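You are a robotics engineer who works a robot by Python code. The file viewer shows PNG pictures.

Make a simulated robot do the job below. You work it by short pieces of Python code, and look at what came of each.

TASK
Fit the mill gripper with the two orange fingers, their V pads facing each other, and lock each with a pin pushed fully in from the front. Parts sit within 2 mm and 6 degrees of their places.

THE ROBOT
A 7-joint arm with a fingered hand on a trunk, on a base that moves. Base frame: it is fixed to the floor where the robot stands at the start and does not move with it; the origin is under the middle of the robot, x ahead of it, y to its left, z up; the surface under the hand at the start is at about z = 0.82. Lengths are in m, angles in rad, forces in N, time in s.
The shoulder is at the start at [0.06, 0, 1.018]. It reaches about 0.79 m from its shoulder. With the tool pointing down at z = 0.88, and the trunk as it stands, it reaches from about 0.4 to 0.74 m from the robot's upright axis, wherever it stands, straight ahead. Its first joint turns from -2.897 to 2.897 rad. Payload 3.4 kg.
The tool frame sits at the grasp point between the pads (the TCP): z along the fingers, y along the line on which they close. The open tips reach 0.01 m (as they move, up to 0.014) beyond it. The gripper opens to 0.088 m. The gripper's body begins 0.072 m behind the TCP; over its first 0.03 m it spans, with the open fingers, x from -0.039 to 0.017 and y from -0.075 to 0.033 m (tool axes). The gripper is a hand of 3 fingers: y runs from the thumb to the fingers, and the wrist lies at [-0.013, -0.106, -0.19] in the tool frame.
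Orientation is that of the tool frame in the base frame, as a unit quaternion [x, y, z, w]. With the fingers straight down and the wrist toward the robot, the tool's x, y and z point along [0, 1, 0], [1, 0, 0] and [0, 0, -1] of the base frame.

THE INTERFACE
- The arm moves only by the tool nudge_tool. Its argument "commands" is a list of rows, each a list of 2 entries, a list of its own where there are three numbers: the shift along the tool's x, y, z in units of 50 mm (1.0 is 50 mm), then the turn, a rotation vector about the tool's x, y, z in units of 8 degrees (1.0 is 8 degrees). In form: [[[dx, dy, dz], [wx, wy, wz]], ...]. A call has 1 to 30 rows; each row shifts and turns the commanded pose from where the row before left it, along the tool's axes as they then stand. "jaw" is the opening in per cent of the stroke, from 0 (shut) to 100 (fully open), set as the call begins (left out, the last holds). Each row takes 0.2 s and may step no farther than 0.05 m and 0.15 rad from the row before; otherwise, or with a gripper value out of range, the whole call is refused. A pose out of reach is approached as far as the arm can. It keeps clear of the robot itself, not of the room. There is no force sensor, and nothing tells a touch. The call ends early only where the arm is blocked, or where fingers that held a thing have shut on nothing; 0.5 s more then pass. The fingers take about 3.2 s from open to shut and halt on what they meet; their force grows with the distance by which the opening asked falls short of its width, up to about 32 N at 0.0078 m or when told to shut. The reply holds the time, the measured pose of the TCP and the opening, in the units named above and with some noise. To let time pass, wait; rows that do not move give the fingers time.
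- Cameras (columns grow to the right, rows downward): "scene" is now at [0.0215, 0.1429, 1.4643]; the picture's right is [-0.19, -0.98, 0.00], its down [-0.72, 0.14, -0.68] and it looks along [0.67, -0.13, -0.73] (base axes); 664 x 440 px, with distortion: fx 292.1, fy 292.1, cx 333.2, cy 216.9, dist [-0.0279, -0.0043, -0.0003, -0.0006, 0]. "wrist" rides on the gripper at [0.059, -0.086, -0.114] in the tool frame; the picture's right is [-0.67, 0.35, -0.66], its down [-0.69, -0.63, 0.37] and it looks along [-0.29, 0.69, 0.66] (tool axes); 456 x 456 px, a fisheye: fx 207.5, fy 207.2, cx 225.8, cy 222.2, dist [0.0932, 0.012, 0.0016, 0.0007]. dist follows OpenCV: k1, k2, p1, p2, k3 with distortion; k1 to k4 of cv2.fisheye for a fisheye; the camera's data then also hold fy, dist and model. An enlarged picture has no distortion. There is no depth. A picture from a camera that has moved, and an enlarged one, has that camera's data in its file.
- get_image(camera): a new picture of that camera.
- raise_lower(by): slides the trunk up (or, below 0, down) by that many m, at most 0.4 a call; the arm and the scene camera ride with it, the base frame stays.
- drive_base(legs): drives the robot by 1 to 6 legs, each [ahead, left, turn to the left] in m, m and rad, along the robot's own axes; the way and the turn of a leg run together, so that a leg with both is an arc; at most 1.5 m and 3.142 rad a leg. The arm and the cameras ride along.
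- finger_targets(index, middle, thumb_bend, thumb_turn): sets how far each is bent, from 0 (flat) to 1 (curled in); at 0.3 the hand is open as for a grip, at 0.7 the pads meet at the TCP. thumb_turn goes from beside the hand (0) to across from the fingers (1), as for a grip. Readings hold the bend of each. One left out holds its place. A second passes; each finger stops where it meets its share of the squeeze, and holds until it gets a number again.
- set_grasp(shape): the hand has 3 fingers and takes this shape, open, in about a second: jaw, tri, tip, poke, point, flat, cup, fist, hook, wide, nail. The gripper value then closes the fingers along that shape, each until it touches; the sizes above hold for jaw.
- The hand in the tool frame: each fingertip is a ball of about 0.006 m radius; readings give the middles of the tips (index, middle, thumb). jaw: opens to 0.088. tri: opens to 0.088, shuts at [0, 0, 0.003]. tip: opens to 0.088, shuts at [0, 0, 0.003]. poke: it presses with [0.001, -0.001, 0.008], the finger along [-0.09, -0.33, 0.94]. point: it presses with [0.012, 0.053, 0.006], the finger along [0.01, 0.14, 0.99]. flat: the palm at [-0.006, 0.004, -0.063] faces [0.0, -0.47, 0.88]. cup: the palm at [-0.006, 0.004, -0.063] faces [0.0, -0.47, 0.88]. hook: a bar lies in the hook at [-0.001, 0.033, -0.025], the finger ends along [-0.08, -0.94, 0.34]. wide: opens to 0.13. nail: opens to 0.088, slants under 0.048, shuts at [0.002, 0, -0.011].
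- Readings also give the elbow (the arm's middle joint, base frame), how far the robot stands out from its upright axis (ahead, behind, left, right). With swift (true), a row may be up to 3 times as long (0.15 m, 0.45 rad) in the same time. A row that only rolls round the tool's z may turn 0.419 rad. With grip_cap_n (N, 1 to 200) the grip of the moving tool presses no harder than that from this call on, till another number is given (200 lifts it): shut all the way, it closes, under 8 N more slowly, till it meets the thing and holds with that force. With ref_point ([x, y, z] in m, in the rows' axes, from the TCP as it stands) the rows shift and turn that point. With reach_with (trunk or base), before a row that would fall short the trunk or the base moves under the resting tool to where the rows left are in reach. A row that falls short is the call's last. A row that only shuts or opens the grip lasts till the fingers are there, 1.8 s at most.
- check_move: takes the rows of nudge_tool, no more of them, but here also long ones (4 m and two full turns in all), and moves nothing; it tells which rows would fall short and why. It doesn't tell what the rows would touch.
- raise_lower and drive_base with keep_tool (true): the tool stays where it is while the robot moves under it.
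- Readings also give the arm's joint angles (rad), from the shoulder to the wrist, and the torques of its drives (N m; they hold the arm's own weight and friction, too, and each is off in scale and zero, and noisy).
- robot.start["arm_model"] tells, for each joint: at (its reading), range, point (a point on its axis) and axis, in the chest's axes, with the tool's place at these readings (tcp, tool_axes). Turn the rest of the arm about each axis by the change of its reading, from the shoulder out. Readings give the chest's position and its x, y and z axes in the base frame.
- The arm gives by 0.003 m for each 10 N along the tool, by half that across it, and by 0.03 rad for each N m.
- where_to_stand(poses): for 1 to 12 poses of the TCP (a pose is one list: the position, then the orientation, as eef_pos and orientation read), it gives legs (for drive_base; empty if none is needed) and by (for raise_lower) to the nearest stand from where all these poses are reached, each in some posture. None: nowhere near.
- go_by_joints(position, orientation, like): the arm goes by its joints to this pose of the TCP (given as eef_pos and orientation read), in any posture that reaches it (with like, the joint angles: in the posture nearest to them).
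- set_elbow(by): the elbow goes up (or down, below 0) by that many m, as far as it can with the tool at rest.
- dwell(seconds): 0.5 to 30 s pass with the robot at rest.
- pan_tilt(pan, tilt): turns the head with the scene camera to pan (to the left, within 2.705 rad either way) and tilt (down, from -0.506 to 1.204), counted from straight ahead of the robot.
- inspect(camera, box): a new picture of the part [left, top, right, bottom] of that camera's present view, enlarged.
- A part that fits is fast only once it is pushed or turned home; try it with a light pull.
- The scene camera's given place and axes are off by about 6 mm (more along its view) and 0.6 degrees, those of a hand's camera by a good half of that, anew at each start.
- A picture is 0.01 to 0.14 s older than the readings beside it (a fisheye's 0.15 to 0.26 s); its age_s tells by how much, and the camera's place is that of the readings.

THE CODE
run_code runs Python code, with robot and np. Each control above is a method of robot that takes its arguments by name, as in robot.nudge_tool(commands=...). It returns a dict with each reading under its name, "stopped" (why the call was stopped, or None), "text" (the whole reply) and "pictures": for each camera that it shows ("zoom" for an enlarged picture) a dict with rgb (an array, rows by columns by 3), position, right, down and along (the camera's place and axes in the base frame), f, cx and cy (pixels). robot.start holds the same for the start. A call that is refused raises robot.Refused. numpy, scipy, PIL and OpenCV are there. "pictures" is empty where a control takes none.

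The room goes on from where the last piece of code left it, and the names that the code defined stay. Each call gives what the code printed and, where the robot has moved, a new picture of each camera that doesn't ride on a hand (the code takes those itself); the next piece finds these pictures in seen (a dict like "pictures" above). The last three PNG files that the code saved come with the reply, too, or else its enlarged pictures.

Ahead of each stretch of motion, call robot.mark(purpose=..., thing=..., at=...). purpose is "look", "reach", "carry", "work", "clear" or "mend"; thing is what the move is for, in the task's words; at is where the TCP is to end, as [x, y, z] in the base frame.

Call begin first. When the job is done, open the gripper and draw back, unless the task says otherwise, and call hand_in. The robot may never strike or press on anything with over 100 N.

Request:
begin()

```text
The code runs in /workdir/runs/start0.
clock: 0.0
eef_pos: [0.464, 0.0267, 1.1886]
orientation: [0.706, 0.708, 0.0, 0.001]
gripper_width: 0.0875
shape: jaw
bend: [0.3, 0.3, 0.3, 0.97]
fingertips: [[0.0048, 0.0484, 0.0022], [-0.0098, 0.0502, 0.003], [-0.0004, -0.0498, 0.0009]]
joint angles: [0.07, -0.122, 0.098, 1.485, -0.007, 1.133, 0.031]
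joint torques: [-0.13, -5.27, 0.89, -5.22, -0.01, -0.43, -0.04]
elbow: [0.0591, 0.0056, 1.282]
trunk travel left (down, up): [-0.491, 0.099]
robot x, y, heading: [0.001, 0.0015, 0.001]
stands out: [0.528, 0.245, 0.239, 0.237]
chest position: [0.0, 0.0003, 1.0189]
chest axes: [[1.0, 0.0, 0.0005], [0.0, 1.0, -0.0006], [-0.0005, 0.0006, 1.0]]
head pan, tilt: [-0.192, 0.819]
at 0 s; pictures: scene
```

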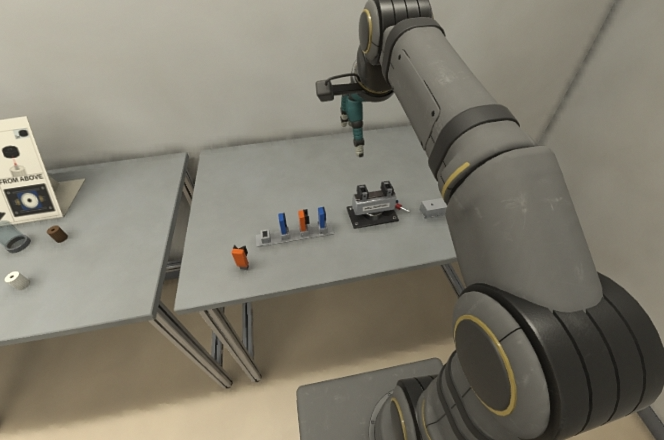

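```python
from PIL import Image
import json
print(robot.start.keys())
print(robot.start['arm_model'])
def save(p,name): Image.fromarray(p['rgb']).save(name)
def zoom(cam,box,name):
    r=robot.inspect(camera=cam,box=box)
    p=r['pictures']['zoom']; save(p,name); return p
z1=zoom('scene',[335,165,425,240],'z1.png')
z2=zoom('scene',[220,190,340,280],'z2.png')
z3=zoom('scene',[385,175,465,240],'z3.png')
print({k:v for k,v in z1.items() if k!='rgb'}, z1['rgb'].shape)
```

```text
dict_keys(['stopped', 'text', 'clock', 'eef_pos', 'orientation', 'gripper_width', 'shape', 'bend', 'fingertips', 'joint angles', 'joint torques', 'elbow', 'trunk travel left (down, up)', 'robot x, y, heading', 'stands out', 'chest position', 'chest axes', 'head pan, tilt', 'pictures', 'arm_model'])
{'at': [0.06912, -0.12217, 0.09704, 1.4844, -0.00768, 1.13324, 0.03229], 'range': [[-2.86234, 2.86234], [-1.46608, 2.05949], [-2.56563, 2.56563], [0.03491, 2.56563], [-2.86234, 2.86234], [-2.00713, 2.00713], [-3.00197, 3.00197]], 'point': [[0.0604, -0.0005, -0.1532], [0.0605, -0.0006, 0.0003], [0.0511, 0.0, 0.0779], [0.063, 0.0024, 0.2629], [0.1531, 0.0055, 0.3169], [0.3597, 0.0116, 0.3604], [0.4018, 0.0117, 0.3045]], 'axis': [[-0.0005, 0.0006, -1.0], [0.069, 0.9976, 0.0005], [-0.1211, 0.0079, 0.9926], [-0.0273, 0.9996, -0.0112], [0.9781, 0.029, 0.2061], [-0.0257, 0.9995, -0.0188], [0.6014, 0.0004, -0.7989]], 'slides': [False, False, False, False, False, False, False], 'tcp': [0.4655, 0.0244, 0.1706], 'tool_axes': [[0.0001, 1.0, 0.0006], [1.0, -0.0001, -0.0005], [-0.0005, 0.0006, -1.0]]}
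{'position': array([0.0215, 0.1429, 1.4643]), 'right': array([-1.901e-01, -9.818e-01,  5.000e-04]), 'down': array([-0.7168,  0.1385, -0.6834]), 'along': array([ 0.6709, -0.1303, -0.73  ]), 'f': 1709.4, 'cx': 56.8, 'cy': 304.8, 'age_s': 0.025} (441, 664, 3)
at 0 s; pictures: z1.png, z2.png, z3.png
```

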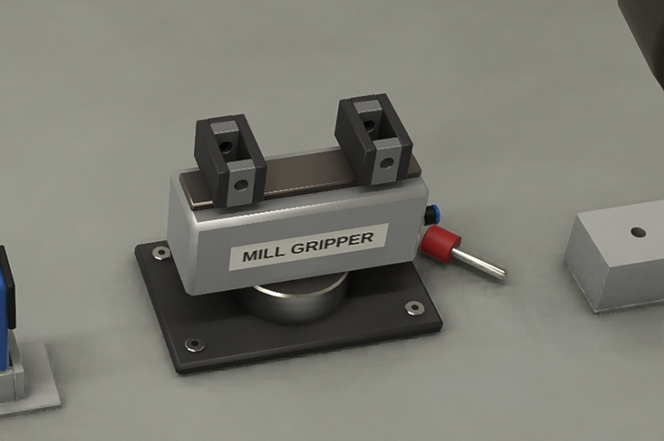

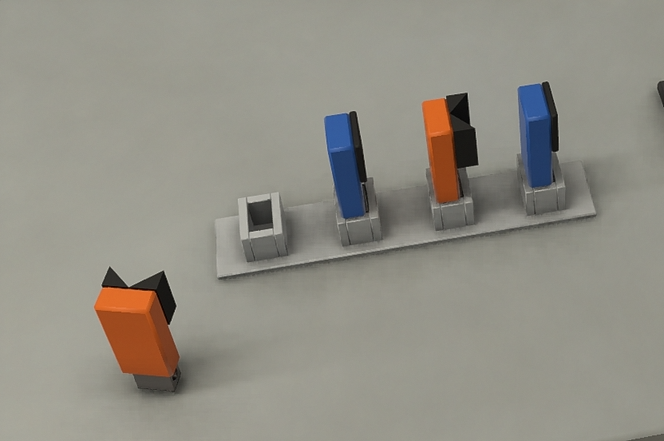

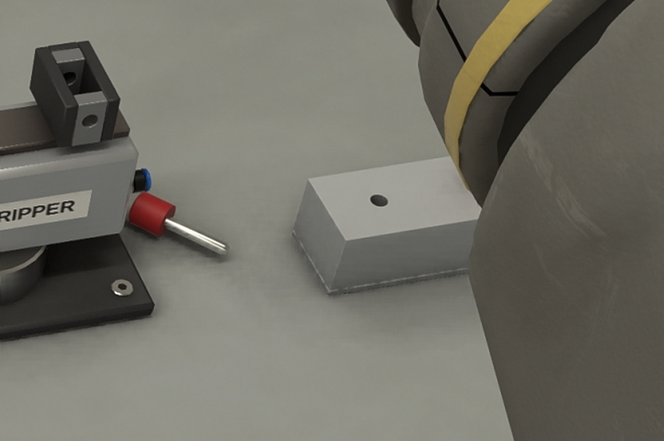

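```python
r=robot.get_image(camera='wrist'); w=r['pictures']['wrist']; save(w,'w.png')
print({k:v for k,v in w.items() if k!='rgb'})
z4=zoom('scene',[220,235,265,275],'z4.png')
z5=zoom('scene',[285,200,330,240],'z5.png')
s0=robot.start['pictures']['scene']
print({k:v for k,v in s0.items() if k!='rgb'})
```

```text
{'position': array([0.3795, 0.0834, 1.3018]), 'right': array([ 0.3473, -0.6691,  0.657 ]), 'down': array([-0.629 , -0.6859, -0.3661]), 'along': array([ 0.6955, -0.2861, -0.6591]), 'f': 207.5, 'cx': 225.8, 'cy': 222.2, 'fy': 207.2, 'dist': array([0.0932, 0.012 , 0.0016, 0.0007]), 'model': 'fisheye', 'age_s': 0.186}
{'position': array([0.0215, 0.1429, 1.4643]), 'right': array([-1.901e-01, -9.818e-01,  5.000e-04]), 'down': array([-0.7168,  0.1385, -0.6834]), 'along': array([ 0.6709, -0.1303, -0.73  ]), 'f': 292.1, 'cx': 333.2, 'cy': 216.9, 'fy': 292.1, 'dist': array([-0.0279, -0.0043, -0.0003, -0.0006,  0.    ]), 'model': 'radial', 'age_s': 0.025}
at 0 s; pictures: w.png, z4.png, z5.png
```

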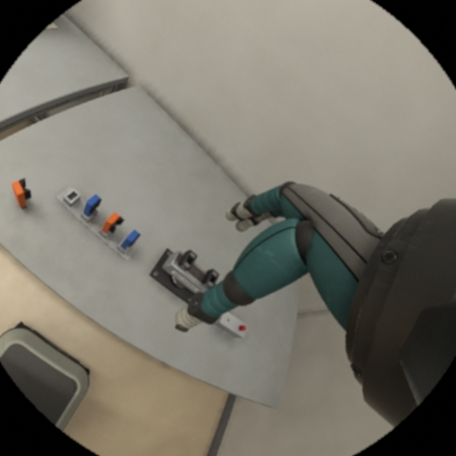

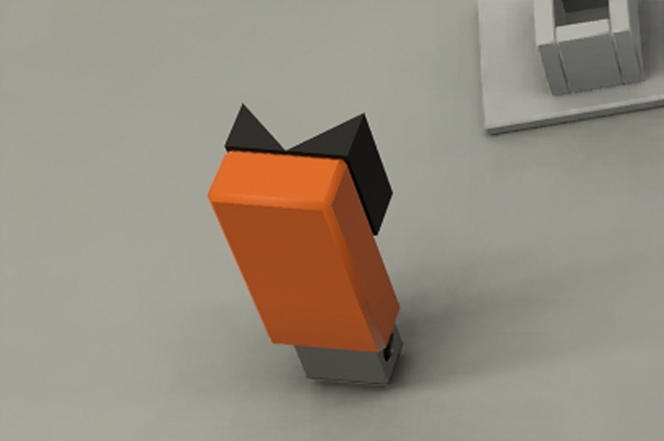

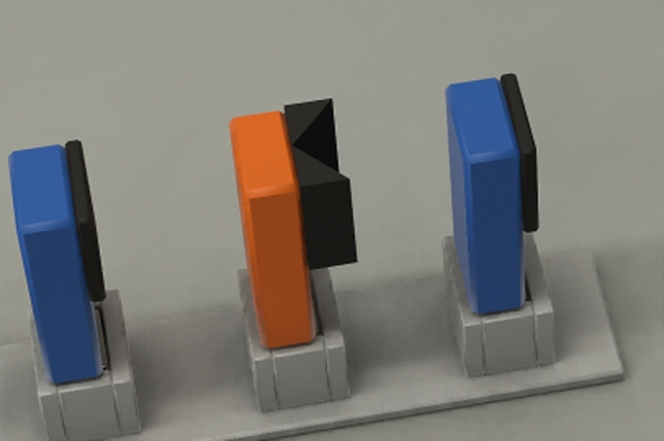

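```python
w1=zoom('wrist',[200,295,265,355],'w1.png')
w2=zoom('wrist',[145,235,225,315],'w2.png')
w3=zoom('wrist',[0,165,150,270],'w3.png')
for p in (w1,w2,w3): print({k:v for k,v in p.items() if k!='rgb'}, p['rgb'].shape)
```

```text
{'position': array([0.3795, 0.0834, 1.3018]), 'right': array([ 0.3473, -0.6691,  0.657 ]), 'down': array([-0.629 , -0.6859, -0.3661]), 'along': array([ 0.6955, -0.2861, -0.6591]), 'f': 1284.6, 'cx': 180.7, 'cy': -465.6, 'age_s': 0.186} (456, 456, 3)
{'position': array([0.3795, 0.0834, 1.3018]), 'right': array([ 0.3473, -0.6691,  0.657 ]), 'down': array([-0.629 , -0.6859, -0.3661]), 'along': array([ 0.6955, -0.2861, -0.6591]), 'f': 1067.4, 'cx': 456.7, 'cy': -66.4, 'age_s': 0.186} (456, 456, 3)
{'position': array([0.3795, 0.0834, 1.3018]), 'right': array([ 0.3473, -0.6691,  0.657 ]), 'down': array([-0.629 , -0.6859, -0.3661]), 'along': array([ 0.6955, -0.2861, -0.6591]), 'f': 389.8, 'cx': 603.0, 'cy': 240.9, 'age_s': 0.186} (456, 456, 3)
at 0 s; pictures: w1.png, w2.png, w3.png
```

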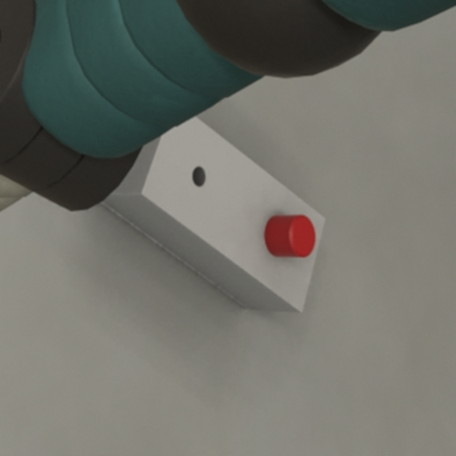

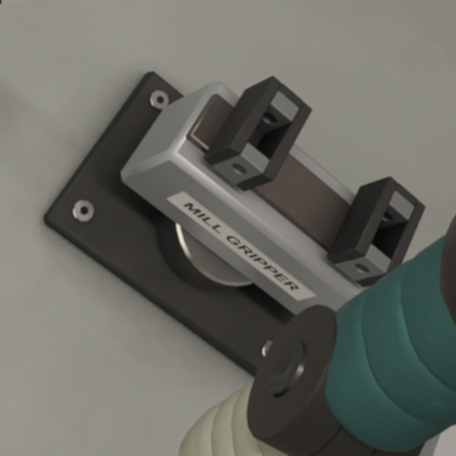

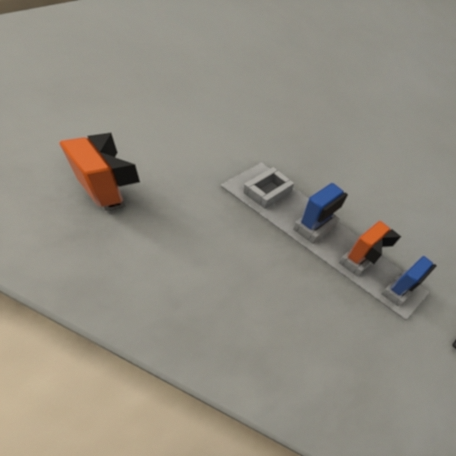

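```python
import cv2
from scipy.spatial.transform import Rotation as Rot
from scipy.optimize import least_squares
np.set_printoptions(precision=4,suppress=True,linewidth=160)
def camR(p):
    R=np.array([p['right'],p['down'],p['along']]).T
    U,_,Vt=np.linalg.svd(R); return U@Vt
def ray(p,u,v):
    f=p['f']; fy=p.get('fy',f)
    if 'dist' in p:
        K=np.array([[f,0,p['cx']],[0,fy,p['cy']],[0,0,1.]])
        pts=np.array([[[u,v]]],float)
        xy=(cv2.fisheye.undistortPoints(pts,K,np.array(p['dist'],float)) if p['model']=='fisheye' else cv2.undistortPoints(pts,K,np.array(p['dist'],float)))[0,0]
    else: xy=[(u-p['cx'])/f,(v-p['cy'])/fy]
    d=camR(p)@np.array([xy[0],xy[1],1.]); return np.array(p['position'],float),d/np.linalg.norm(d)
def proj(p,X):
    X=np.atleast_2d(X); c=(X-p['position'])@camR(p); f=p['f']; fy=p.get('fy',f)
    if 'dist' in p:
        K=np.array([[f,0,p['cx']],[0,fy,p['cy']],[0,0,1.]])
        if p['model']=='fisheye': return cv2.fisheye.projectPoints(c[None].astype(float),np.zeros(3),np.zeros(3),K,np.array(p['dist'],float))[0][0]
        return cv2.projectPoints(c.astype(float),np.zeros(3),np.zeros(3),K,np.array(p['dist'],float))[0][:,0]
    return np.c_[p['cx']+f*c[:,0]/c[:,2],p['cy']+fy*c[:,1]/c[:,2]]
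def onz(p,u,v,z):
    o,d=ray(p,u,v); return o+d*(z-o[2])/d[2]
def tri(*obs):
    A=np.zeros((3,3));b=np.zeros(3);rs=[ray(*o) for o in obs]
    for o,d in rs:
        M=np.eye(3)-np.outer(d,d);A+=M;b+=M@o
    X=np.linalg.solve(A,b)
    return X,[round(float(np.linalg.norm(np.cross(X-o,d))),4) for o,d in rs]
print('L hole',tri((z1,241,185),(w2,239,170)))
print('R hole',tri((z1,386,163),(w2,363,268)))
print('screw FL',tri((z1,195,344),(w2,83,210)))
print('screw BL',tri((z1,161,252),(w2,159,99)))
print('blk hole',tri((z3,379,200),(w1,198,176)))
print('blk top corner',tri((z3,346,240),(w1,143,194)))
print('rack FL',tri((z2,217,277),(w3,221,185)))
print('rack FR',tri((z2,596,213),(w3,408,318)))
def big(p,name,box=None,s=3):
    im=Image.fromarray(p['rgb'])
    if box: im=im.crop(box)
    im.resize((im.width*s,im.height*s),Image.BICUBIC).save(name)
za=zoom('scene',[350,175,400,208],'za.png')
wa=zoom('wrist',[175,243,225,293],'wa.png')
big(za,'za.png',s=2); big(wa,'wa.png',s=2)
```

```text
L hole (array([ 0.606 , -0.0597,  0.8946]), [0.0025, 0.0025])
R hole (array([ 0.6114, -0.1371,  0.8909]), [0.0017, 0.0017])
screw FL (array([ 0.5876, -0.0364,  0.8035]), [0.0036, 0.0036])
screw BL (array([ 0.6582, -0.0349,  0.8018]), [0.0038, 0.0038])
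blk hole (array([ 0.6014, -0.284 ,  0.8247]), [0.0018, 0.0018])
blk top corner (array([ 0.579 , -0.2579,  0.8262]), [0.0014, 0.0014])
rack FL (array([0.5518, 0.2628, 0.8126]), [0.0037, 0.0037])
rack FR (array([0.5681, 0.0384, 0.7971]), [0.0037, 0.0037])
at 0 s; pictures: za.png, wa.png
```

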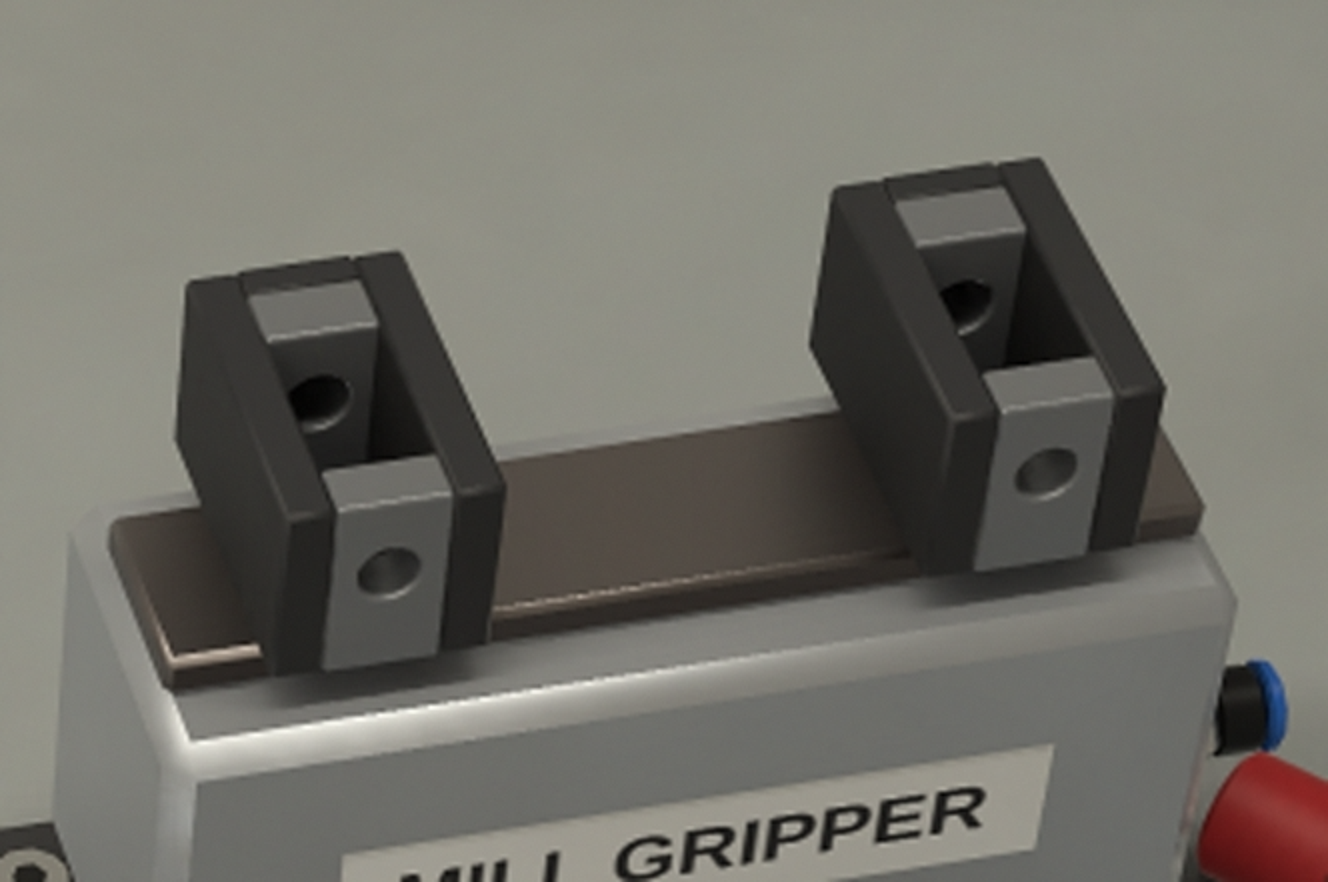

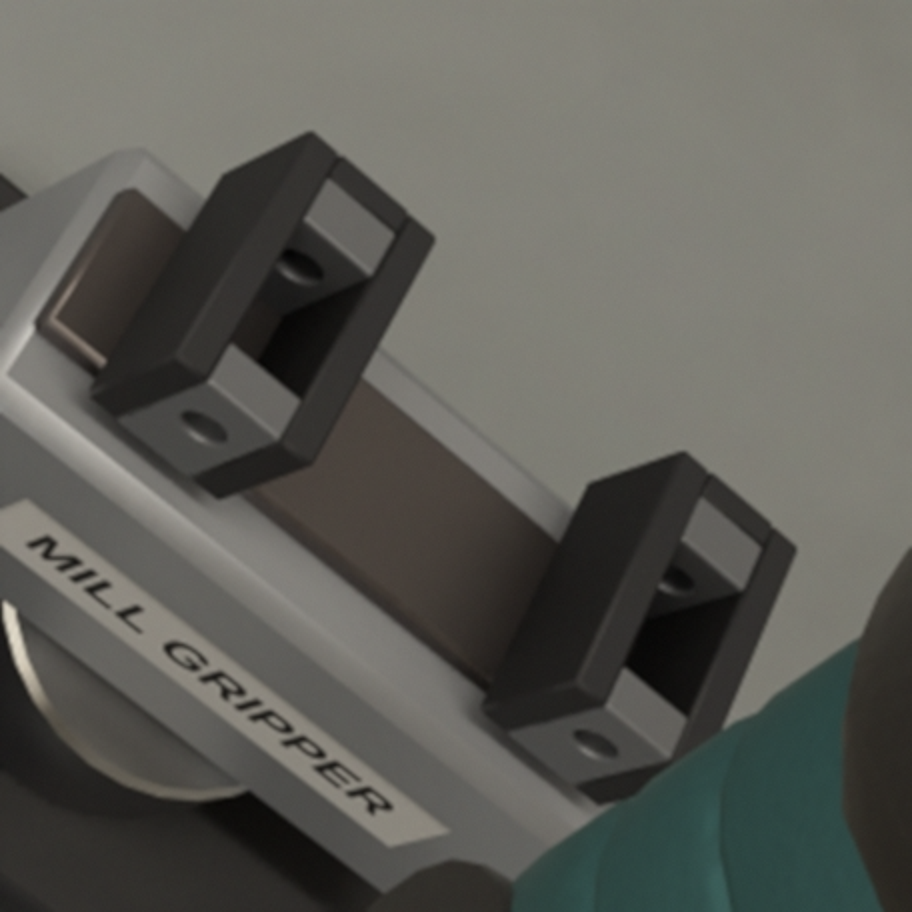

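```python
for i in range(4):
    r=robot.get_image(camera='wrist'); p=r['pictures']['wrist']
    print(r.get('eef_pos'),r.get('orientation'),p['position'],p['along'],r.get('clock'))
print(r.keys()); print(r['text'])
for zt in (0.82,0.80):
    print('table',zt)
    print('pin head',onz(z3,152,214,zt+0.008),'tip',onz(z3,226,250,zt+0.003))
    print('plate',[onz(z1,*q,zt) for q in [(179,375),(442,331)]], onz(z1,135,246,zt+0.006))
    print('block',onz(z3,331,294,zt),onz(z3,292,234,zt))
    print('A base',onz(z4,306,380,zt),onz(z4,386,386,zt),onz(z4,404,347,zt))
    print('rack',onz(z2,217,279,zt),onz(z2,596,215,zt))
    print('table',onz(s0,175,309,zt),onz(s0,455,256,zt),onz(s0,200,151,zt))
zb=zoom('scene',[385,192,425,220],'zb.png'); big(zb,'zb.png',s=2)
wb=zoom('wrist',[5,172,45,212],'wb.png'); big(wb,'wb.png',s=2)
wc=zoom('wrist',[92,205,132,245],'wc.png'); big(wc,'wc.png',s=2)
```

```text
None None [0.3795 0.0834 1.3018] [ 0.6955 -0.2861 -0.6591] None
None None [0.3795 0.0834 1.3018] [ 0.6955 -0.2861 -0.6591] None
None None [0.3795 0.0834 1.3018] [ 0.6955 -0.2861 -0.6591] None
None None [0.3795 0.0834 1.3018] [ 0.6955 -0.2861 -0.6591] None
dict_keys(['stopped', 'text', 'taken', 'pictures'])
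taken
table 0.82
pin head [ 0.6109 -0.1778  0.828 ] tip [ 0.5871 -0.2054  0.823 ]
plate [array([ 0.5551, -0.0227,  0.82  ]), array([ 0.5585, -0.1611,  0.82  ])] [ 0.642  -0.0197  0.826 ]
block [ 0.5549 -0.2431  0.82  ] [ 0.5937 -0.2406  0.82  ]
A base [0.4756 0.3003 0.82  ] [0.4704 0.2818 0.82  ] [0.4806 0.2776 0.82  ]
rack [0.5417 0.2581 0.82  ] [0.5472 0.0387 0.82  ]
table [0.3926 0.4497 0.82  ] [ 0.4091 -0.2676  0.82  ] [1.0533 0.4666 0.82  ]
table 0.8
pin head [ 0.6294 -0.1878  0.808 ] tip [ 0.6047 -0.2163  0.803 ]
plate [array([ 0.5717, -0.0278,  0.8   ]), array([ 0.5751, -0.1706,  0.8   ])] [ 0.6615 -0.0248  0.806 ]
block [ 0.5714 -0.2551  0.8   ] [ 0.6115 -0.2525  0.8   ]
A base [0.4897 0.3052 0.8   ] [0.4843 0.2861 0.8   ] [0.4949 0.2818 0.8   ]
rack [0.5579 0.2617 0.8   ] [0.5635 0.0355 0.8   ]
table [0.4042 0.4592 0.8   ] [ 0.4212 -0.2803  0.8   ] [1.0854 0.4767 0.8   ]
at 0 s; pictures: zb.png, wb.png, wc.png
```

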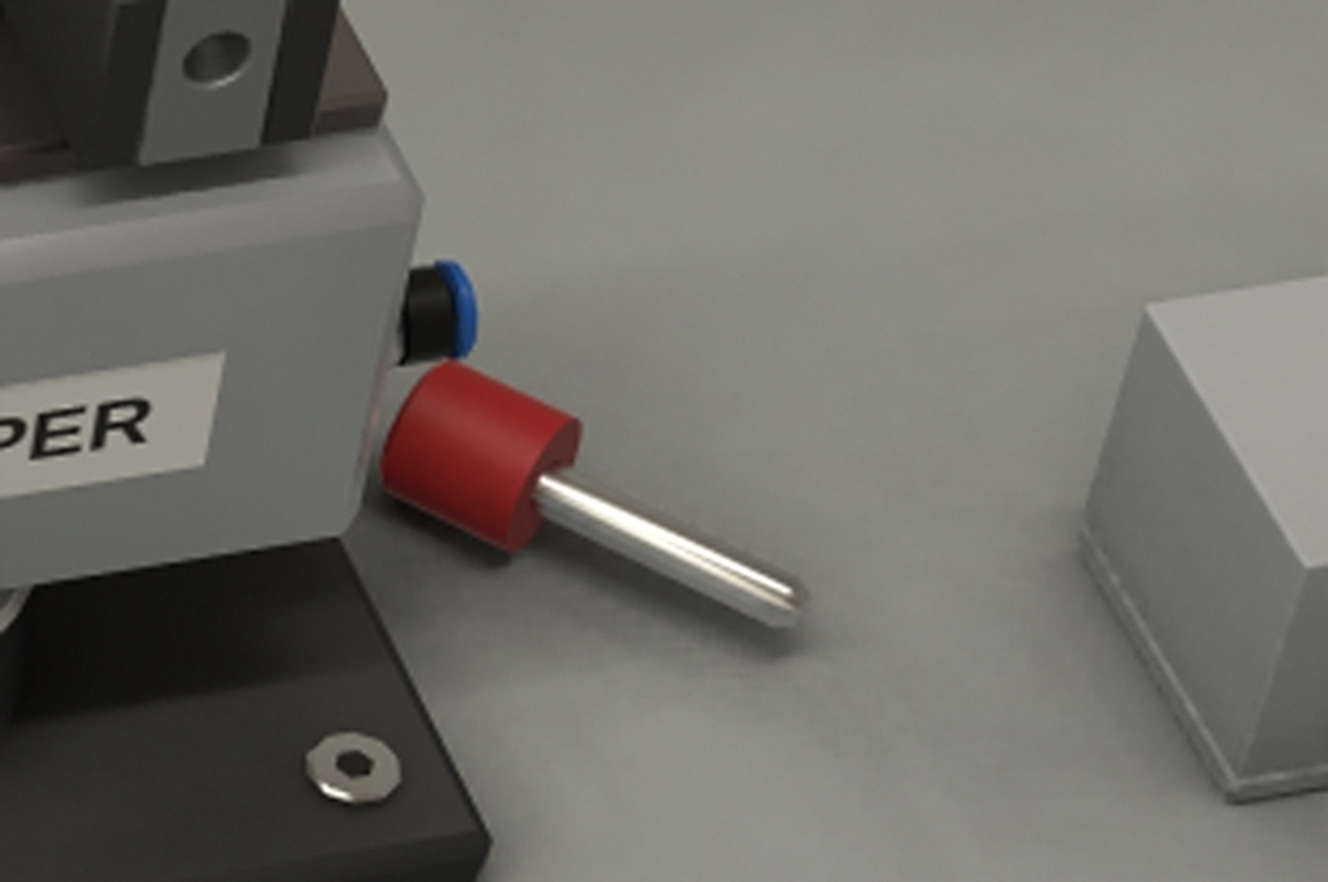

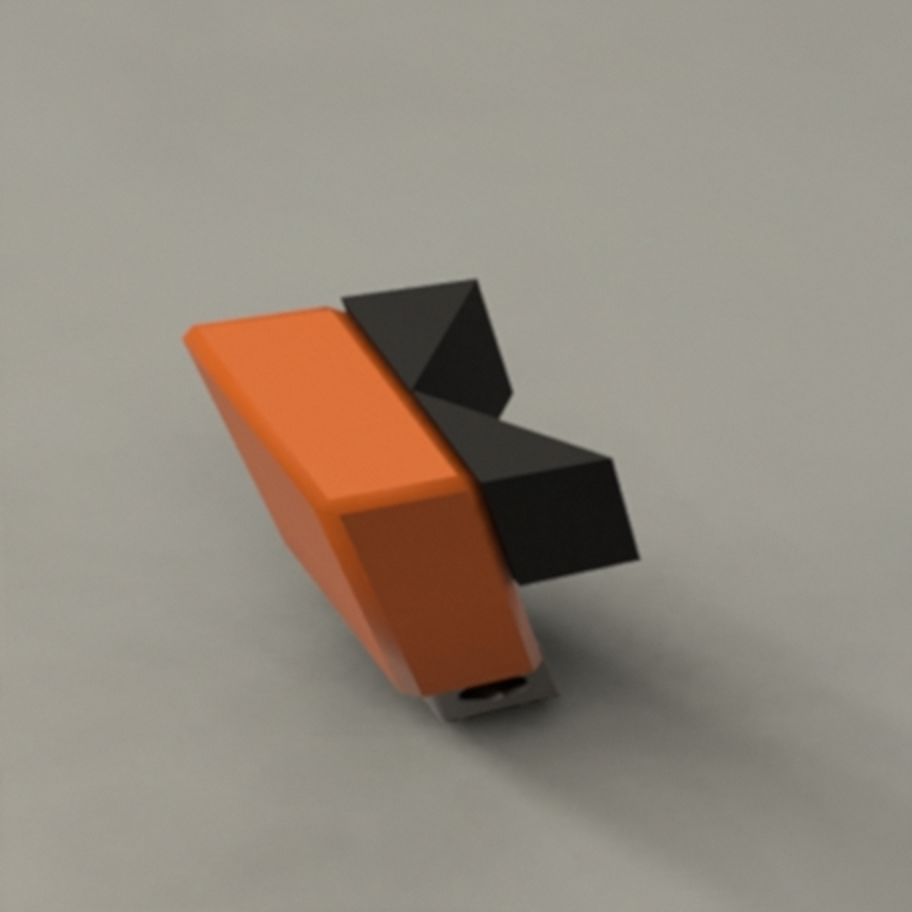

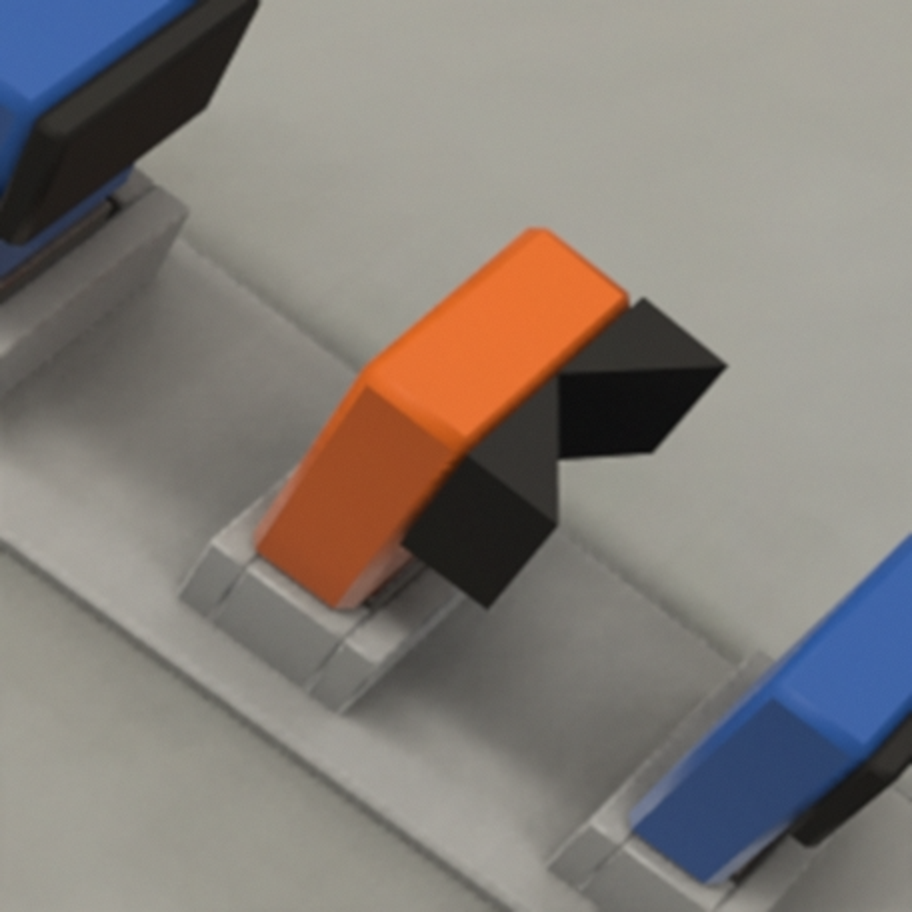

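```python
def Rz(a): return Rot.from_rotvec([0,0,a]).as_matrix()
def Rv(v): return Rot.from_rotvec(v).as_matrix()
def pose(r): return np.array(r['eef_pos'],float),Rot.from_quat(r['orientation']).as_matrix()
stations={0:pose(robot.start)}
# parameters: name -> (value, prior mean, prior sigma)
PR={'zt':(0.82,0.01),'Mx':(0.58,1),'My':(-0.09,1),'Mz':(0.91,1),'Ma':(0.02,1),
    'sep':(0.076,0.01),'sw':(0.013,0.01),'sl':(0.022,0.01),'st':(0.006,0.01),'sh':(0.025,0.01),'hz':(0.012,0.01),
    'Ax':(0.48,1),'Ay':(0.29,1),'Aa':(-0.3,1),'Bx':(0.565,1),'By':(0.12,1),'Ba':(-1.55,1),'Bz':(0.9,1),
    'fw':(0.028,0.01),'pv':(0.013,0.01),'ph':(0.028,0.01),'fh':(0.08,0.03),'tw':(0.021,0.01),'tt':(0.012,0.01),'to':(0.006,0.01)}
for i in range(3):
    PR['sp%d'%i]=(0,0.005);PR['sr%d'%i]=(0,0.007);PR['wp%d'%i]=(0,0.0025);PR['wr%d'%i]=(0,0.004)
def addst(k,sp=0.0007,sr=0.002):
    for i in range(3): PR['k%sp%d'%(k,i)]=(0,sp);PR['k%sr%d'%(k,i)]=(0,sr)
addst(0)
def v3(P,n): return np.array([P[n+str(i)] for i in range(3)])
def toolp(P,k):
    t,R=stations[k]; return t+v3(P,'k%sp'%k),Rv(v3(P,'k%sr'%k))@R
def cc(P,p,k):
    q=dict(p); R=camR(p); o=np.array(p['position'],float)
    if k=='s': R=Rv(v3(P,'sr'))@R; o=o+v3(P,'sp')
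    else:
        t,Rt=stations[k]; ol=Rt.T@(o-t); Rl=Rt.T@R
        t2,R2=toolp(P,k); o=t2+R2@(ol+v3(P,'wp')); R=R2@Rv(v3(P,'wr'))@Rl
    q.update(position=o,right=R[:,0],down=R[:,1],along=R[:,2]); return q
def sockpt(P,side,n):
    w=P['sw']/2;t=P['st'];l=P['sl']
    d={'hole':(0,0,-P['hz']),'ftl':(0,w,0),'ftr':(0,-w,0),'fbl':(0,w,-P['sh']),'fbr':(0,-w,-P['sh']),'fil':(t,w,0),'fir':(t,-w,0),
       'bil':(t+l,w,0),'bir':(t+l,-w,0),'bol':(2*t+l,w,0),'bor':(2*t+l,-w,0),'c':(t+l/2,0,0),'hole2':(t+l,0,-P['hz'])}[n]
    return np.array([P['Mx'],P['My'],P['Mz']])+Rz(P['Ma'])@(np.array(d)+[0,P['sep']/2*(1 if side=='L' else -1),0])
def floc(P,n):
    # finger frame: origin over the tang's middle at the height of the pad's top; x toward the V
    w=P['fw']/2;o=P['to'];v=P['pv'];h=P['ph'];a=P['tt']/2;b=P['tw']/2;H=P['fh']
    return np.array({'li':(o,w,0),'lt':(o+v,w,0),'vc':(o,0,0),'rt':(o+v,-w,0),'ri':(o,-w,0),'rtb':(o+v,-w,-h),'rib':(o,-w,-h),'ltb':(o+v,w,-h),'lib':(o,w,-h),
      'tbl':(-a,b,-H),'tbr':(-a,-b,-H),'tfr':(a,-b,-H),'tfl':(a,b,-H)}[n])
def pt(P,name):
    o,n=name.split('.')
    if o in 'LR': return sockpt(P,o,n)
    if o=='A': return np.array([P['Ax'],P['Ay'],P['zt']+P['fh']])+Rz(P['Aa'])@floc(P,n)
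    if o=='B': return np.array([P['Bx'],P['By'],P['Bz']])+Rz(P['Ba'])@floc(P,n)
    if o=='F': return v3(P,'F'+n)
    if o=='T': return np.array([P['T'+n+'0'],P['T'+n+'1'],P['zt']])
    return EXTRA[o](P,n)
EXTRA={}
OBS=[]
def add(p,k,s,d,sig=1.2):
    for n,(u,v) in d.items():
        uv=((u+.5)/s-.5,(v+.5)/s-.5); OBS.append((p,k,n,uv,sig))
        o,m=n.split('.')
        if o in 'FT' and o+m+'0' not in PR:
            X=onz(p,*uv,0.83)
            for i in range(3 if o=='F' else 2): PR[o+m+str(i)]=(X[i],1)
add(z5,'s',1,{'B.li':(284,105),'B.lt':(332,98),'B.vc':(292,146),'B.rt':(349,178),'B.ri':(301,185),'B.rtb':(357,262),'B.rib':(310,269)})
add(wc,0,2,{'B.li':(644,298),'B.lt':(727,366),'B.vc':(558,375),'B.rt':(557,523),'B.ri':(469,455),'B.rtb':(488,609),'B.rib':(403,542),'B.ltb':(652,452)})
add(z4,'s',1,{'A.li':(225,148),'A.lt':(243,103),'A.vc':(285,151),'A.rt':(364,113),'A.ri':(346,158),'A.rtb':(392,193),'A.rib':(376,236),'A.tbl':(306,380),'A.tbr':(386,386),'A.tfr':(404,347)})
add(wb,0,2,{'A.li':(341,297),'A.lt':(477,279),'A.vc':(412,389),'A.rt':(611,458),'A.ri':(482,482),'A.rtb':(640,559),'A.rib':(520,585),'A.tbr':(447,722),'A.tfr':(560,696)})
add(za,'s',2,{'L.hole':(389,573),'R.hole':(1046,473),'L.ftl':(334,510),'L.ftr':(452,494),'L.fbl':(323,669),'L.fbr':(440,652),'L.bir':(377,324),'L.bol':(248,297),'L.bor':(361,281),'L.fir':(436,455),
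  'R.ftl':(999,411),'R.ftr':(1113,394),'R.fbl':(974,570),'R.fbr':(1087,553),'R.bir':(1024,230),'R.bor':(1003,187),'R.bol':(895,203),'R.fir':(1094,357)})
add(wa,0,2,{'L.hole':(204,427),'R.hole':(596,744),'L.ftl':(208,381),'L.ftr':(279,438),'L.fbl':(120,419),'L.fbr':(190,477),'L.bil':(303,219),'L.bir':(372,277),'L.bol':(328,178),'L.bor':(398,235),'L.fil':(232,343),'L.fir':(301,402),
  'R.ftl':(606,706),'R.fbl':(509,732),'R.bir':(742,594),'R.bor':(763,553),'R.bol':(697,495),'R.fir':(689,722)})
add(z1,'s',1,{'F.sFL':(195,344),'F.sBL':(161,252)}); add(w2,0,1,{'F.sFL':(83,210),'F.sBL':(159,99)})
add(z3,'s',1,{'F.bh':(379,200),'F.bc':(346,240)}); add(w1,0,1,{'F.bh':(198,176),'F.bc':(143,194)})
P={}; RES=[]
def solve(show=True):
    global P,SD
    names=list(PR); x0=np.array([P.get(n,PR[n][0]) for n in names]); mu=np.array([PR[n][0] for n in names]); sg=np.array([PR[n][1] for n in names])
    def res(x):
        Q=dict(zip(names,x)); cs={}; out=[]
        for p,k,n,uv,sig in OBS:
            if id(p) not in cs:
                c=cc(Q,p,k); cs[id(p)]=(c['position'],np.array([c['right'],c['down'],c['along']]))
            o,R=cs[id(p)]; c=R@(pt(Q,n)-o)
            out+= [(p['cx']+p['f']*c[0]/c[2]-uv[0])/sig,(p['cy']+p['f']*c[1]/c[2]-uv[1])/sig]
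        for f in RES: out+=list(f(Q))
        return np.r_[out,(x-mu)/sg]
    s=least_squares(res,x0,x_scale=np.minimum(sg,0.01),loss='soft_l1',f_scale=2.0)
    P=dict(zip(names,s.x)); SD=dict(zip(names,np.sqrt(np.diag(np.linalg.inv(s.jac.T@s.jac)))))
    e=s.fun[:2*len(OBS)].reshape(-1,2)
    print('rms',np.sqrt((e**2).mean()),[(o[1],o[2],np.round(x,1)) for o,x in zip(OBS,e) if np.hypot(*x)>2.5])
    if show: print(' '.join('%s=%.4f(%.1f)'%(n,P[n],SD[n]*1e3) for n in names))
solve()
```

```text
rms 0.620931297185911 []
zt=0.8173(6.3) Mx=0.5938(4.5) My=-0.0877(3.5) Mz=0.9229(5.3) Ma=0.0256(4.5) sep=0.0724(0.9) sw=0.0126(0.2) sl=0.0212(0.4) st=0.0067(0.2) sh=0.0224(0.3) hz=0.0097(0.3) Ax=0.4843(3.6) Ay=0.2943(3.5) Aa=-0.2896(6.8) Bx=0.5745(4.2) By=0.1263(2.8) Ba=-1.5445(6.7) Bz=0.8984(5.4) fw=0.0280(0.4) pv=0.0119(0.2) ph=0.0299(0.4) fh=0.0761(1.0) tw=0.0199(0.4) tt=0.0117(0.3) to=0.0052(0.3) sp0=-0.0001(4.2) sr0=0.0028(2.5) wp0=-0.0001(2.3) wr0=0.0055(3.5) sp1=0.0003(3.1) sr1=-0.0059(3.9) wp1=0.0000(2.4) wr1=-0.0019(2.7) sp2=-0.0018(3.4) sr2=0.0048(4.1) wp2=-0.0006(2.2) wr2=0.0014(3.7) k0p0=0.0000(0.7) k0r0=-0.0004(1.9) k0p1=-0.0000(0.7) k0r1=0.0012(2.0) k0p2=0.0000(0.7) k0r2=-0.0004(2.0) FsFL0=0.5759(4.6) FsFL1=-0.0297(3.2) FsFL2=0.8236(6.7) FsBL0=0.6415(5.5) FsBL1=-0.0273(3.3) FsBL2=0.8254(7.0) Fbh0=0.5859(4.8) Fbh1=-0.2648(5.3) Fbh2=0.8494(6.5) Fbc0=0.5651(4.6) Fbc1=-0.2406(5.0) Fbc2=0.8498(6.4)
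at 0 s; pictures: none, as the robot has not moved
```

```python
R0=np.array([[0,1,0],[1,0,0],[0,0,-1.]]).T
CMD=[np.array([0.465,0.0255,1.189]),R0.copy()]
LOG=[]; last=robot.start
def mkrows(way,vmax=0.04,wmax=0.13,ease=True,start=None):
    p,R=start or CMD
    pts=[(p,R)]+[(np.array(a,float),b) for a,b in way]
    L=[max(np.linalg.norm(b[0]-a[0])/vmax,np.linalg.norm(Rot.from_matrix(a[1].T@b[1]).as_rotvec())/wmax,1e-6) for a,b in zip(pts,pts[1:])]
    S=np.r_[0,np.cumsum(L)]; T=S[-1]
    if ease and T>1.5:
        n=int(np.ceil(T+1.0)); wt=np.ones(n); wt[0]=wt[-1]=0.5
    else: n=int(np.ceil(T-1e-9)) or 1; wt=np.ones(n)
    ss=np.cumsum(wt)/wt.sum()*T; rows=[]
    for s in ss:
        i=min(np.searchsorted(S,s-1e-12)-1,len(L)-1); i=max(i,0); u=(s-S[i])/L[i]; a,b=pts[i],pts[i+1]
        q=a[0]+(b[0]-a[0])*u; Q=a[1]@Rv(Rot.from_matrix(a[1].T@b[1]).as_rotvec()*u)
        rows.append([(R.T@(q-p)/0.05).tolist(),(Rot.from_matrix(R.T@Q).as_rotvec()/np.radians(8)).tolist()]); p,R=q,Q
    return rows,(p,R)
def rep(r):
    global last
    last=r; t,R=pose(r); LOG.append((CMD[0].copy(),CMD[1].copy(),r))
    print('t',r['clock'],'stop',r['stopped'],'pos',t,'err mm',np.round((t-CMD[0])*1e3,1),'rot mrad',np.round(Rot.from_matrix(R@CMD[1].T).as_rotvec()*1e3,1),'w',r['gripper_width'],'tq',r['joint torques'])
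def go(way,jaw=None,vmax=0.04,wmax=0.13,extra=0,**kw):
    rows,end=mkrows(way,vmax,wmax); rows+=[[[0,0,0],[0,0,0]]]*extra
    if jaw is not None: kw['jaw']=jaw
    r=robot.nudge_tool(commands=rows,**kw); CMD[0],CMD[1]=end; rep(r); return r
def chk(way,start=None):
    rows,_=mkrows(way,0.2,0.5,False,start); print(robot.check_move(commands=rows)['text'])
def station():
    k=max(stations)+1; stations[k]=pose(last); addst(k)
    for n in PR: P.setdefault(n,PR[n][0])
    return k
def wz(X,half,name,k,s=2,cam='wrist'):
    full=robot.get_image(camera=cam)['pictures'][cam]
    u,v=proj(cc(P,full,k),np.array(X))[0]
    hv=half if cam=='wrist' else half*2/3
    p=robot.inspect(camera=cam,box=[int(round(u-half)),int(round(v-hv)),int(round(u+half)),int(round(v+hv))])['pictures']['zoom']
    if name: big(p,name,s=s)
    return p
RB=Rz(P['Ba']+np.pi/2)@R0
gB=np.array([P['Bx'],P['By'],P['Bz']])+Rz(P['Ba'])@[0.002,0,-0.013]
tgt=gB+[0,0,0.055]
chk([(tgt,RB)])
robot.mark(purpose='reach',thing='orange finger in the rack',at=gB.tolist())
r=go([(tgt+[-0.015,-0.012,0.06],RB),(tgt,RB)],jaw=58)
print(r['text'])
k=station()
w=robot.get_image(camera='wrist')['pictures']['wrist']; big(w,'w.png',s=2)
b1=wz(pt(P,'B.vc')+[0,0,-0.02],45,'b1.png',k)
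m1=wz((pt(P,'L.c')+pt(P,'R.c'))/2,38,'m1.png',k)
```

```text
every row is in reach
fingertips at the last pose, as now bent (base frame): [[0.623, 0.13, 0.938], [0.625, 0.116, 0.937], [0.525, 0.123, 0.939]]
t 3.0 stop None pos [0.5751 0.1269 0.9412] err mm [0.5 2.6 0.8] rot mrad [ 0.   0.  -3.7] w 0.0506 tq [0.3, -10.71, 1.54, -5.43, 0.0, -0.37, -0.08]
clock: 3.0
eef_pos: [0.5751, 0.1269, 0.9412]
orientation: [0.699, 0.715, 0.0, 0.0]
gripper_width: 0.0506
shape: jaw
bend: [0.47, 0.47, 0.47, 1.0]
fingertips: [[0.0056, 0.031, 0.0044], [-0.0086, 0.0315, 0.0026], [-0.0007, -0.0316, 0.0033]]
joint angles: [-0.152, 0.403, 0.136, 1.655, -0.426, 0.489, 0.553]
joint torques: [0.3, -10.71, 1.54, -5.43, 0.0, -0.37, -0.08]
elbow: [0.1922, 0.0247, 1.2477]
joints allow a turn about the tool's z of: [1.571, -1.745]
trunk travel left (down, up): [-0.491, 0.099]
robot x, y, heading: [0.001, 0.0015, 0.001]
stands out: [0.633, 0.245, 0.239, 0.237]
chest position: [0.0004, 0.0004, 1.0189]
chest axes: [[1.0, 0.0, 0.0001], [0.0, 1.0, -0.0007], [-0.0001, 0.0007, 1.0]]
head pan, tilt: [-0.192, 0.819]
at 3 s; pictures: scene, w.png, b1.png, m1.png
```

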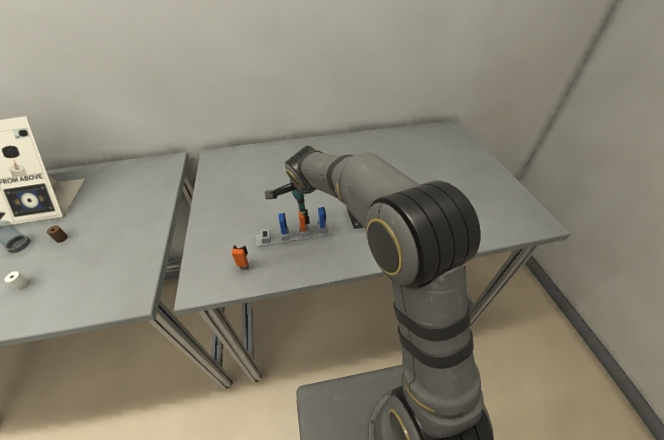

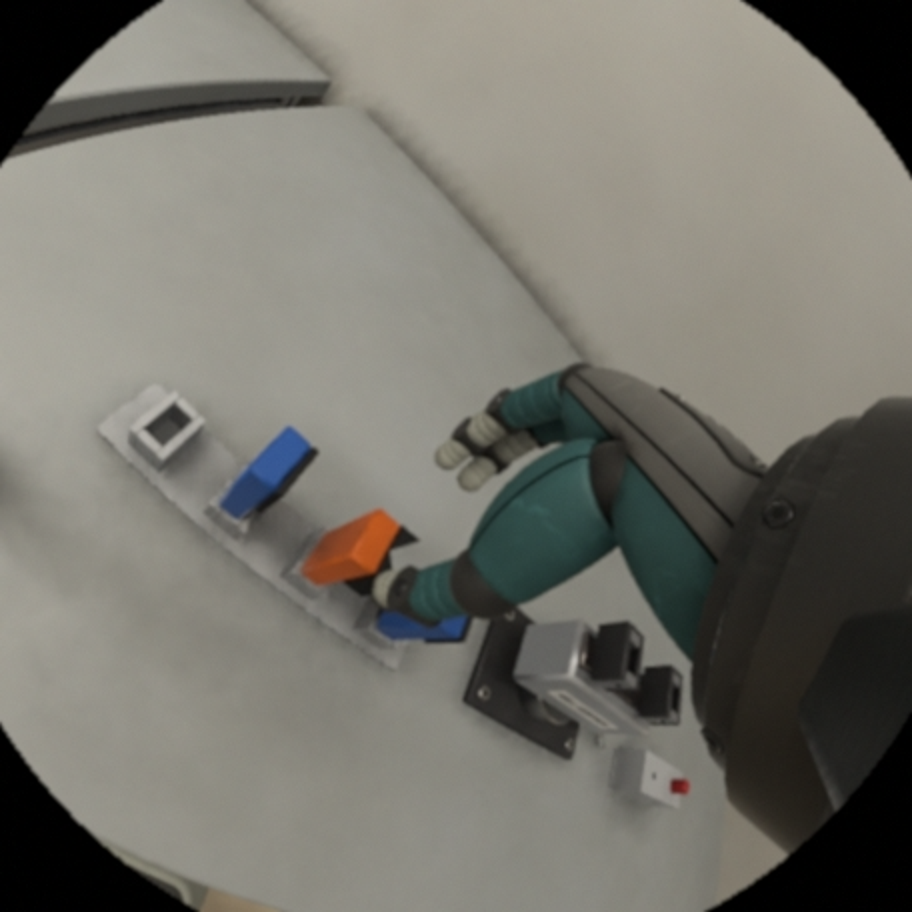

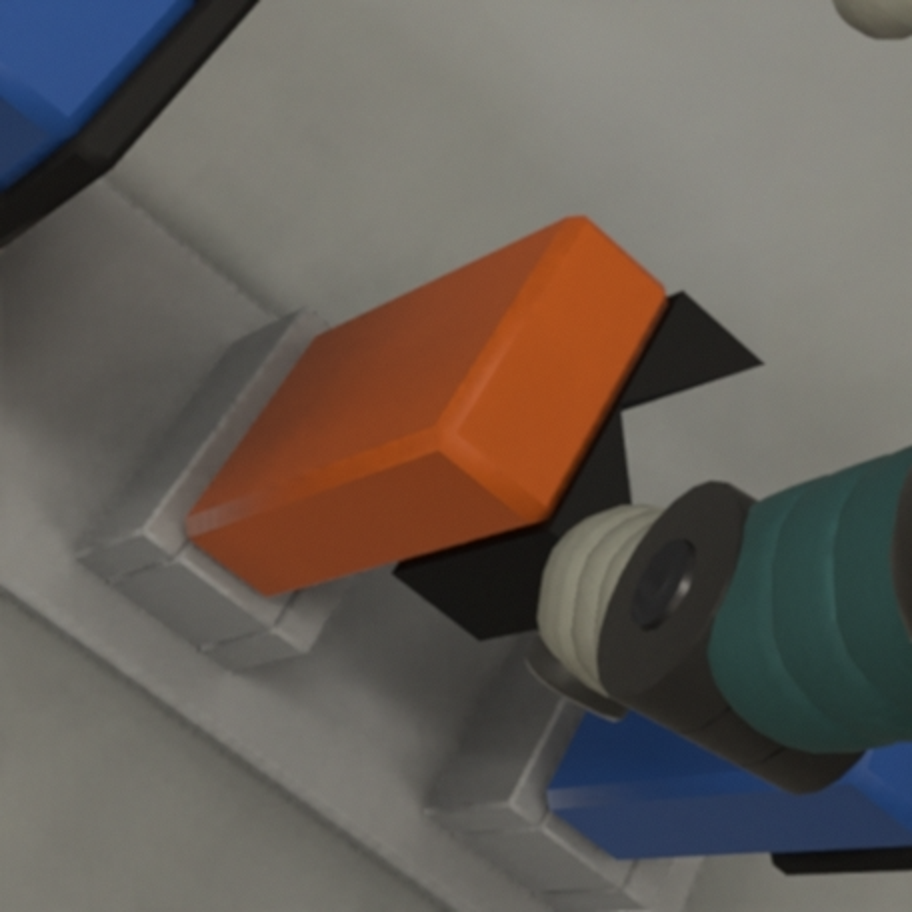

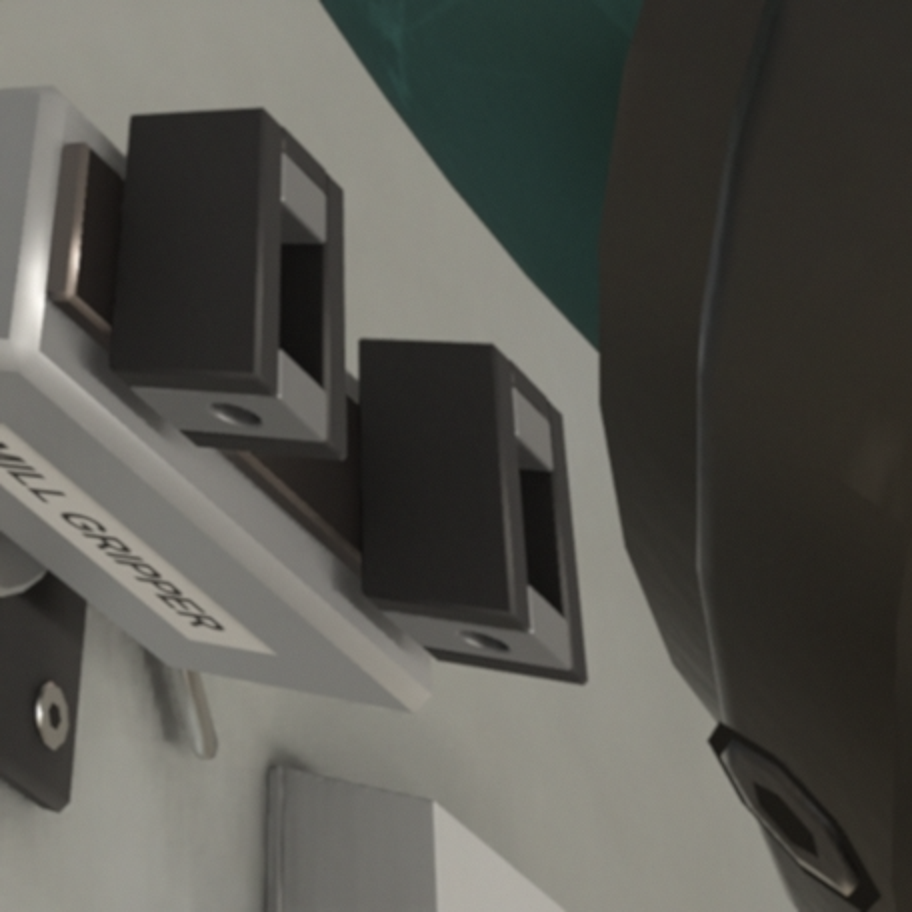

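```python
add(b1,1,2,{'B.li':(684,291),'B.lt':(765,364),'B.vc':(620,409),'B.ri':(553,533),'B.rtb':(481,641),'B.rib':(392,572)})
add(m1,1,2,{'L.hole':(237,414),'R.hole':(485,642),'L.ftl':(277,396),'L.ftr':(325,443),'L.fbl':(131,386),'L.fbr':(182,430),'L.bil':(280,201),'L.bir':(325,243),'L.bol':(281,153),'L.bor':(326,196),'L.fil':(278,348),'L.fir':(324,390),
  'R.ftl':(529,630),'R.ftr':(571,671),'R.fbr':(423,646),'R.bir':(552,471),'R.bor':(548,424),'R.bol':(511,387),'R.fir':(565,617)})
m2=wz(v3(P,'Fbh')+[0,-0.015,0],26,'m2.png',1)
m3=wz((v3(P,'FsFL')+v3(P,'FsBL'))/2,32,'m3.png',1)
e1=zoom('wrist',[45,180,115,250],'e1.png'); big(e1,'e1.png',s=2)
solve()
```

```text
rms 0.6169065791108594 []
zt=0.8220(3.2) Mx=0.5902(2.7) My=-0.0871(2.7) Mz=0.9277(2.6) Ma=0.0259(4.1) sep=0.0716(0.3) sw=0.0126(0.1) sl=0.0208(0.2) st=0.0067(0.1) sh=0.0219(0.2) hz=0.0094(0.2) Ax=0.4828(2.6) Ay=0.2906(2.5) Aa=-0.2906(6.6) Bx=0.5715(2.6) By=0.1243(2.5) Ba=-1.5435(5.9) Bz=0.9031(2.7) fw=0.0277(0.2) pv=0.0118(0.1) ph=0.0297(0.3) fh=0.0755(0.6) tw=0.0197(0.4) tt=0.0116(0.3) to=0.0051(0.2) sp0=0.0030(3.1) sr0=0.0019(2.3) wp0=0.0003(2.3) wr0=0.0057(2.6) sp1=-0.0011(2.9) sr1=-0.0058(3.5) wp1=-0.0006(2.3) wr1=-0.0040(2.0) sp2=-0.0034(2.9) sr2=0.0043(3.7) wp2=-0.0007(2.3) wr2=0.0033(3.6) k0p0=-0.0001(0.6) k0r0=-0.0007(1.7) k0p1=-0.0005(0.6) k0r1=0.0013(1.9) k0p2=0.0000(0.7) k0r2=-0.0004(1.5) FsFL0=0.5726(3.0) FsFL1=-0.0300(2.7) FsFL2=0.8295(3.6) FsBL0=0.6373(3.4) FsBL1=-0.0277(2.8) FsBL2=0.8313(4.0) Fbh0=0.5818(3.2) Fbh1=-0.2619(3.3) Fbh2=0.8558(3.2) Fbc0=0.5614(3.1) Fbc1=-0.2381(3.2) Fbc2=0.8560(3.2) k1p0=-0.0000(0.6) k1r0=-0.0002(1.7) k1p1=0.0005(0.7) k1r1=-0.0001(1.9) k1p2=0.0000(0.7) k1r2=-0.0004(1.5)
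at 3 s; pictures: m2.png, m3.png, e1.png
```

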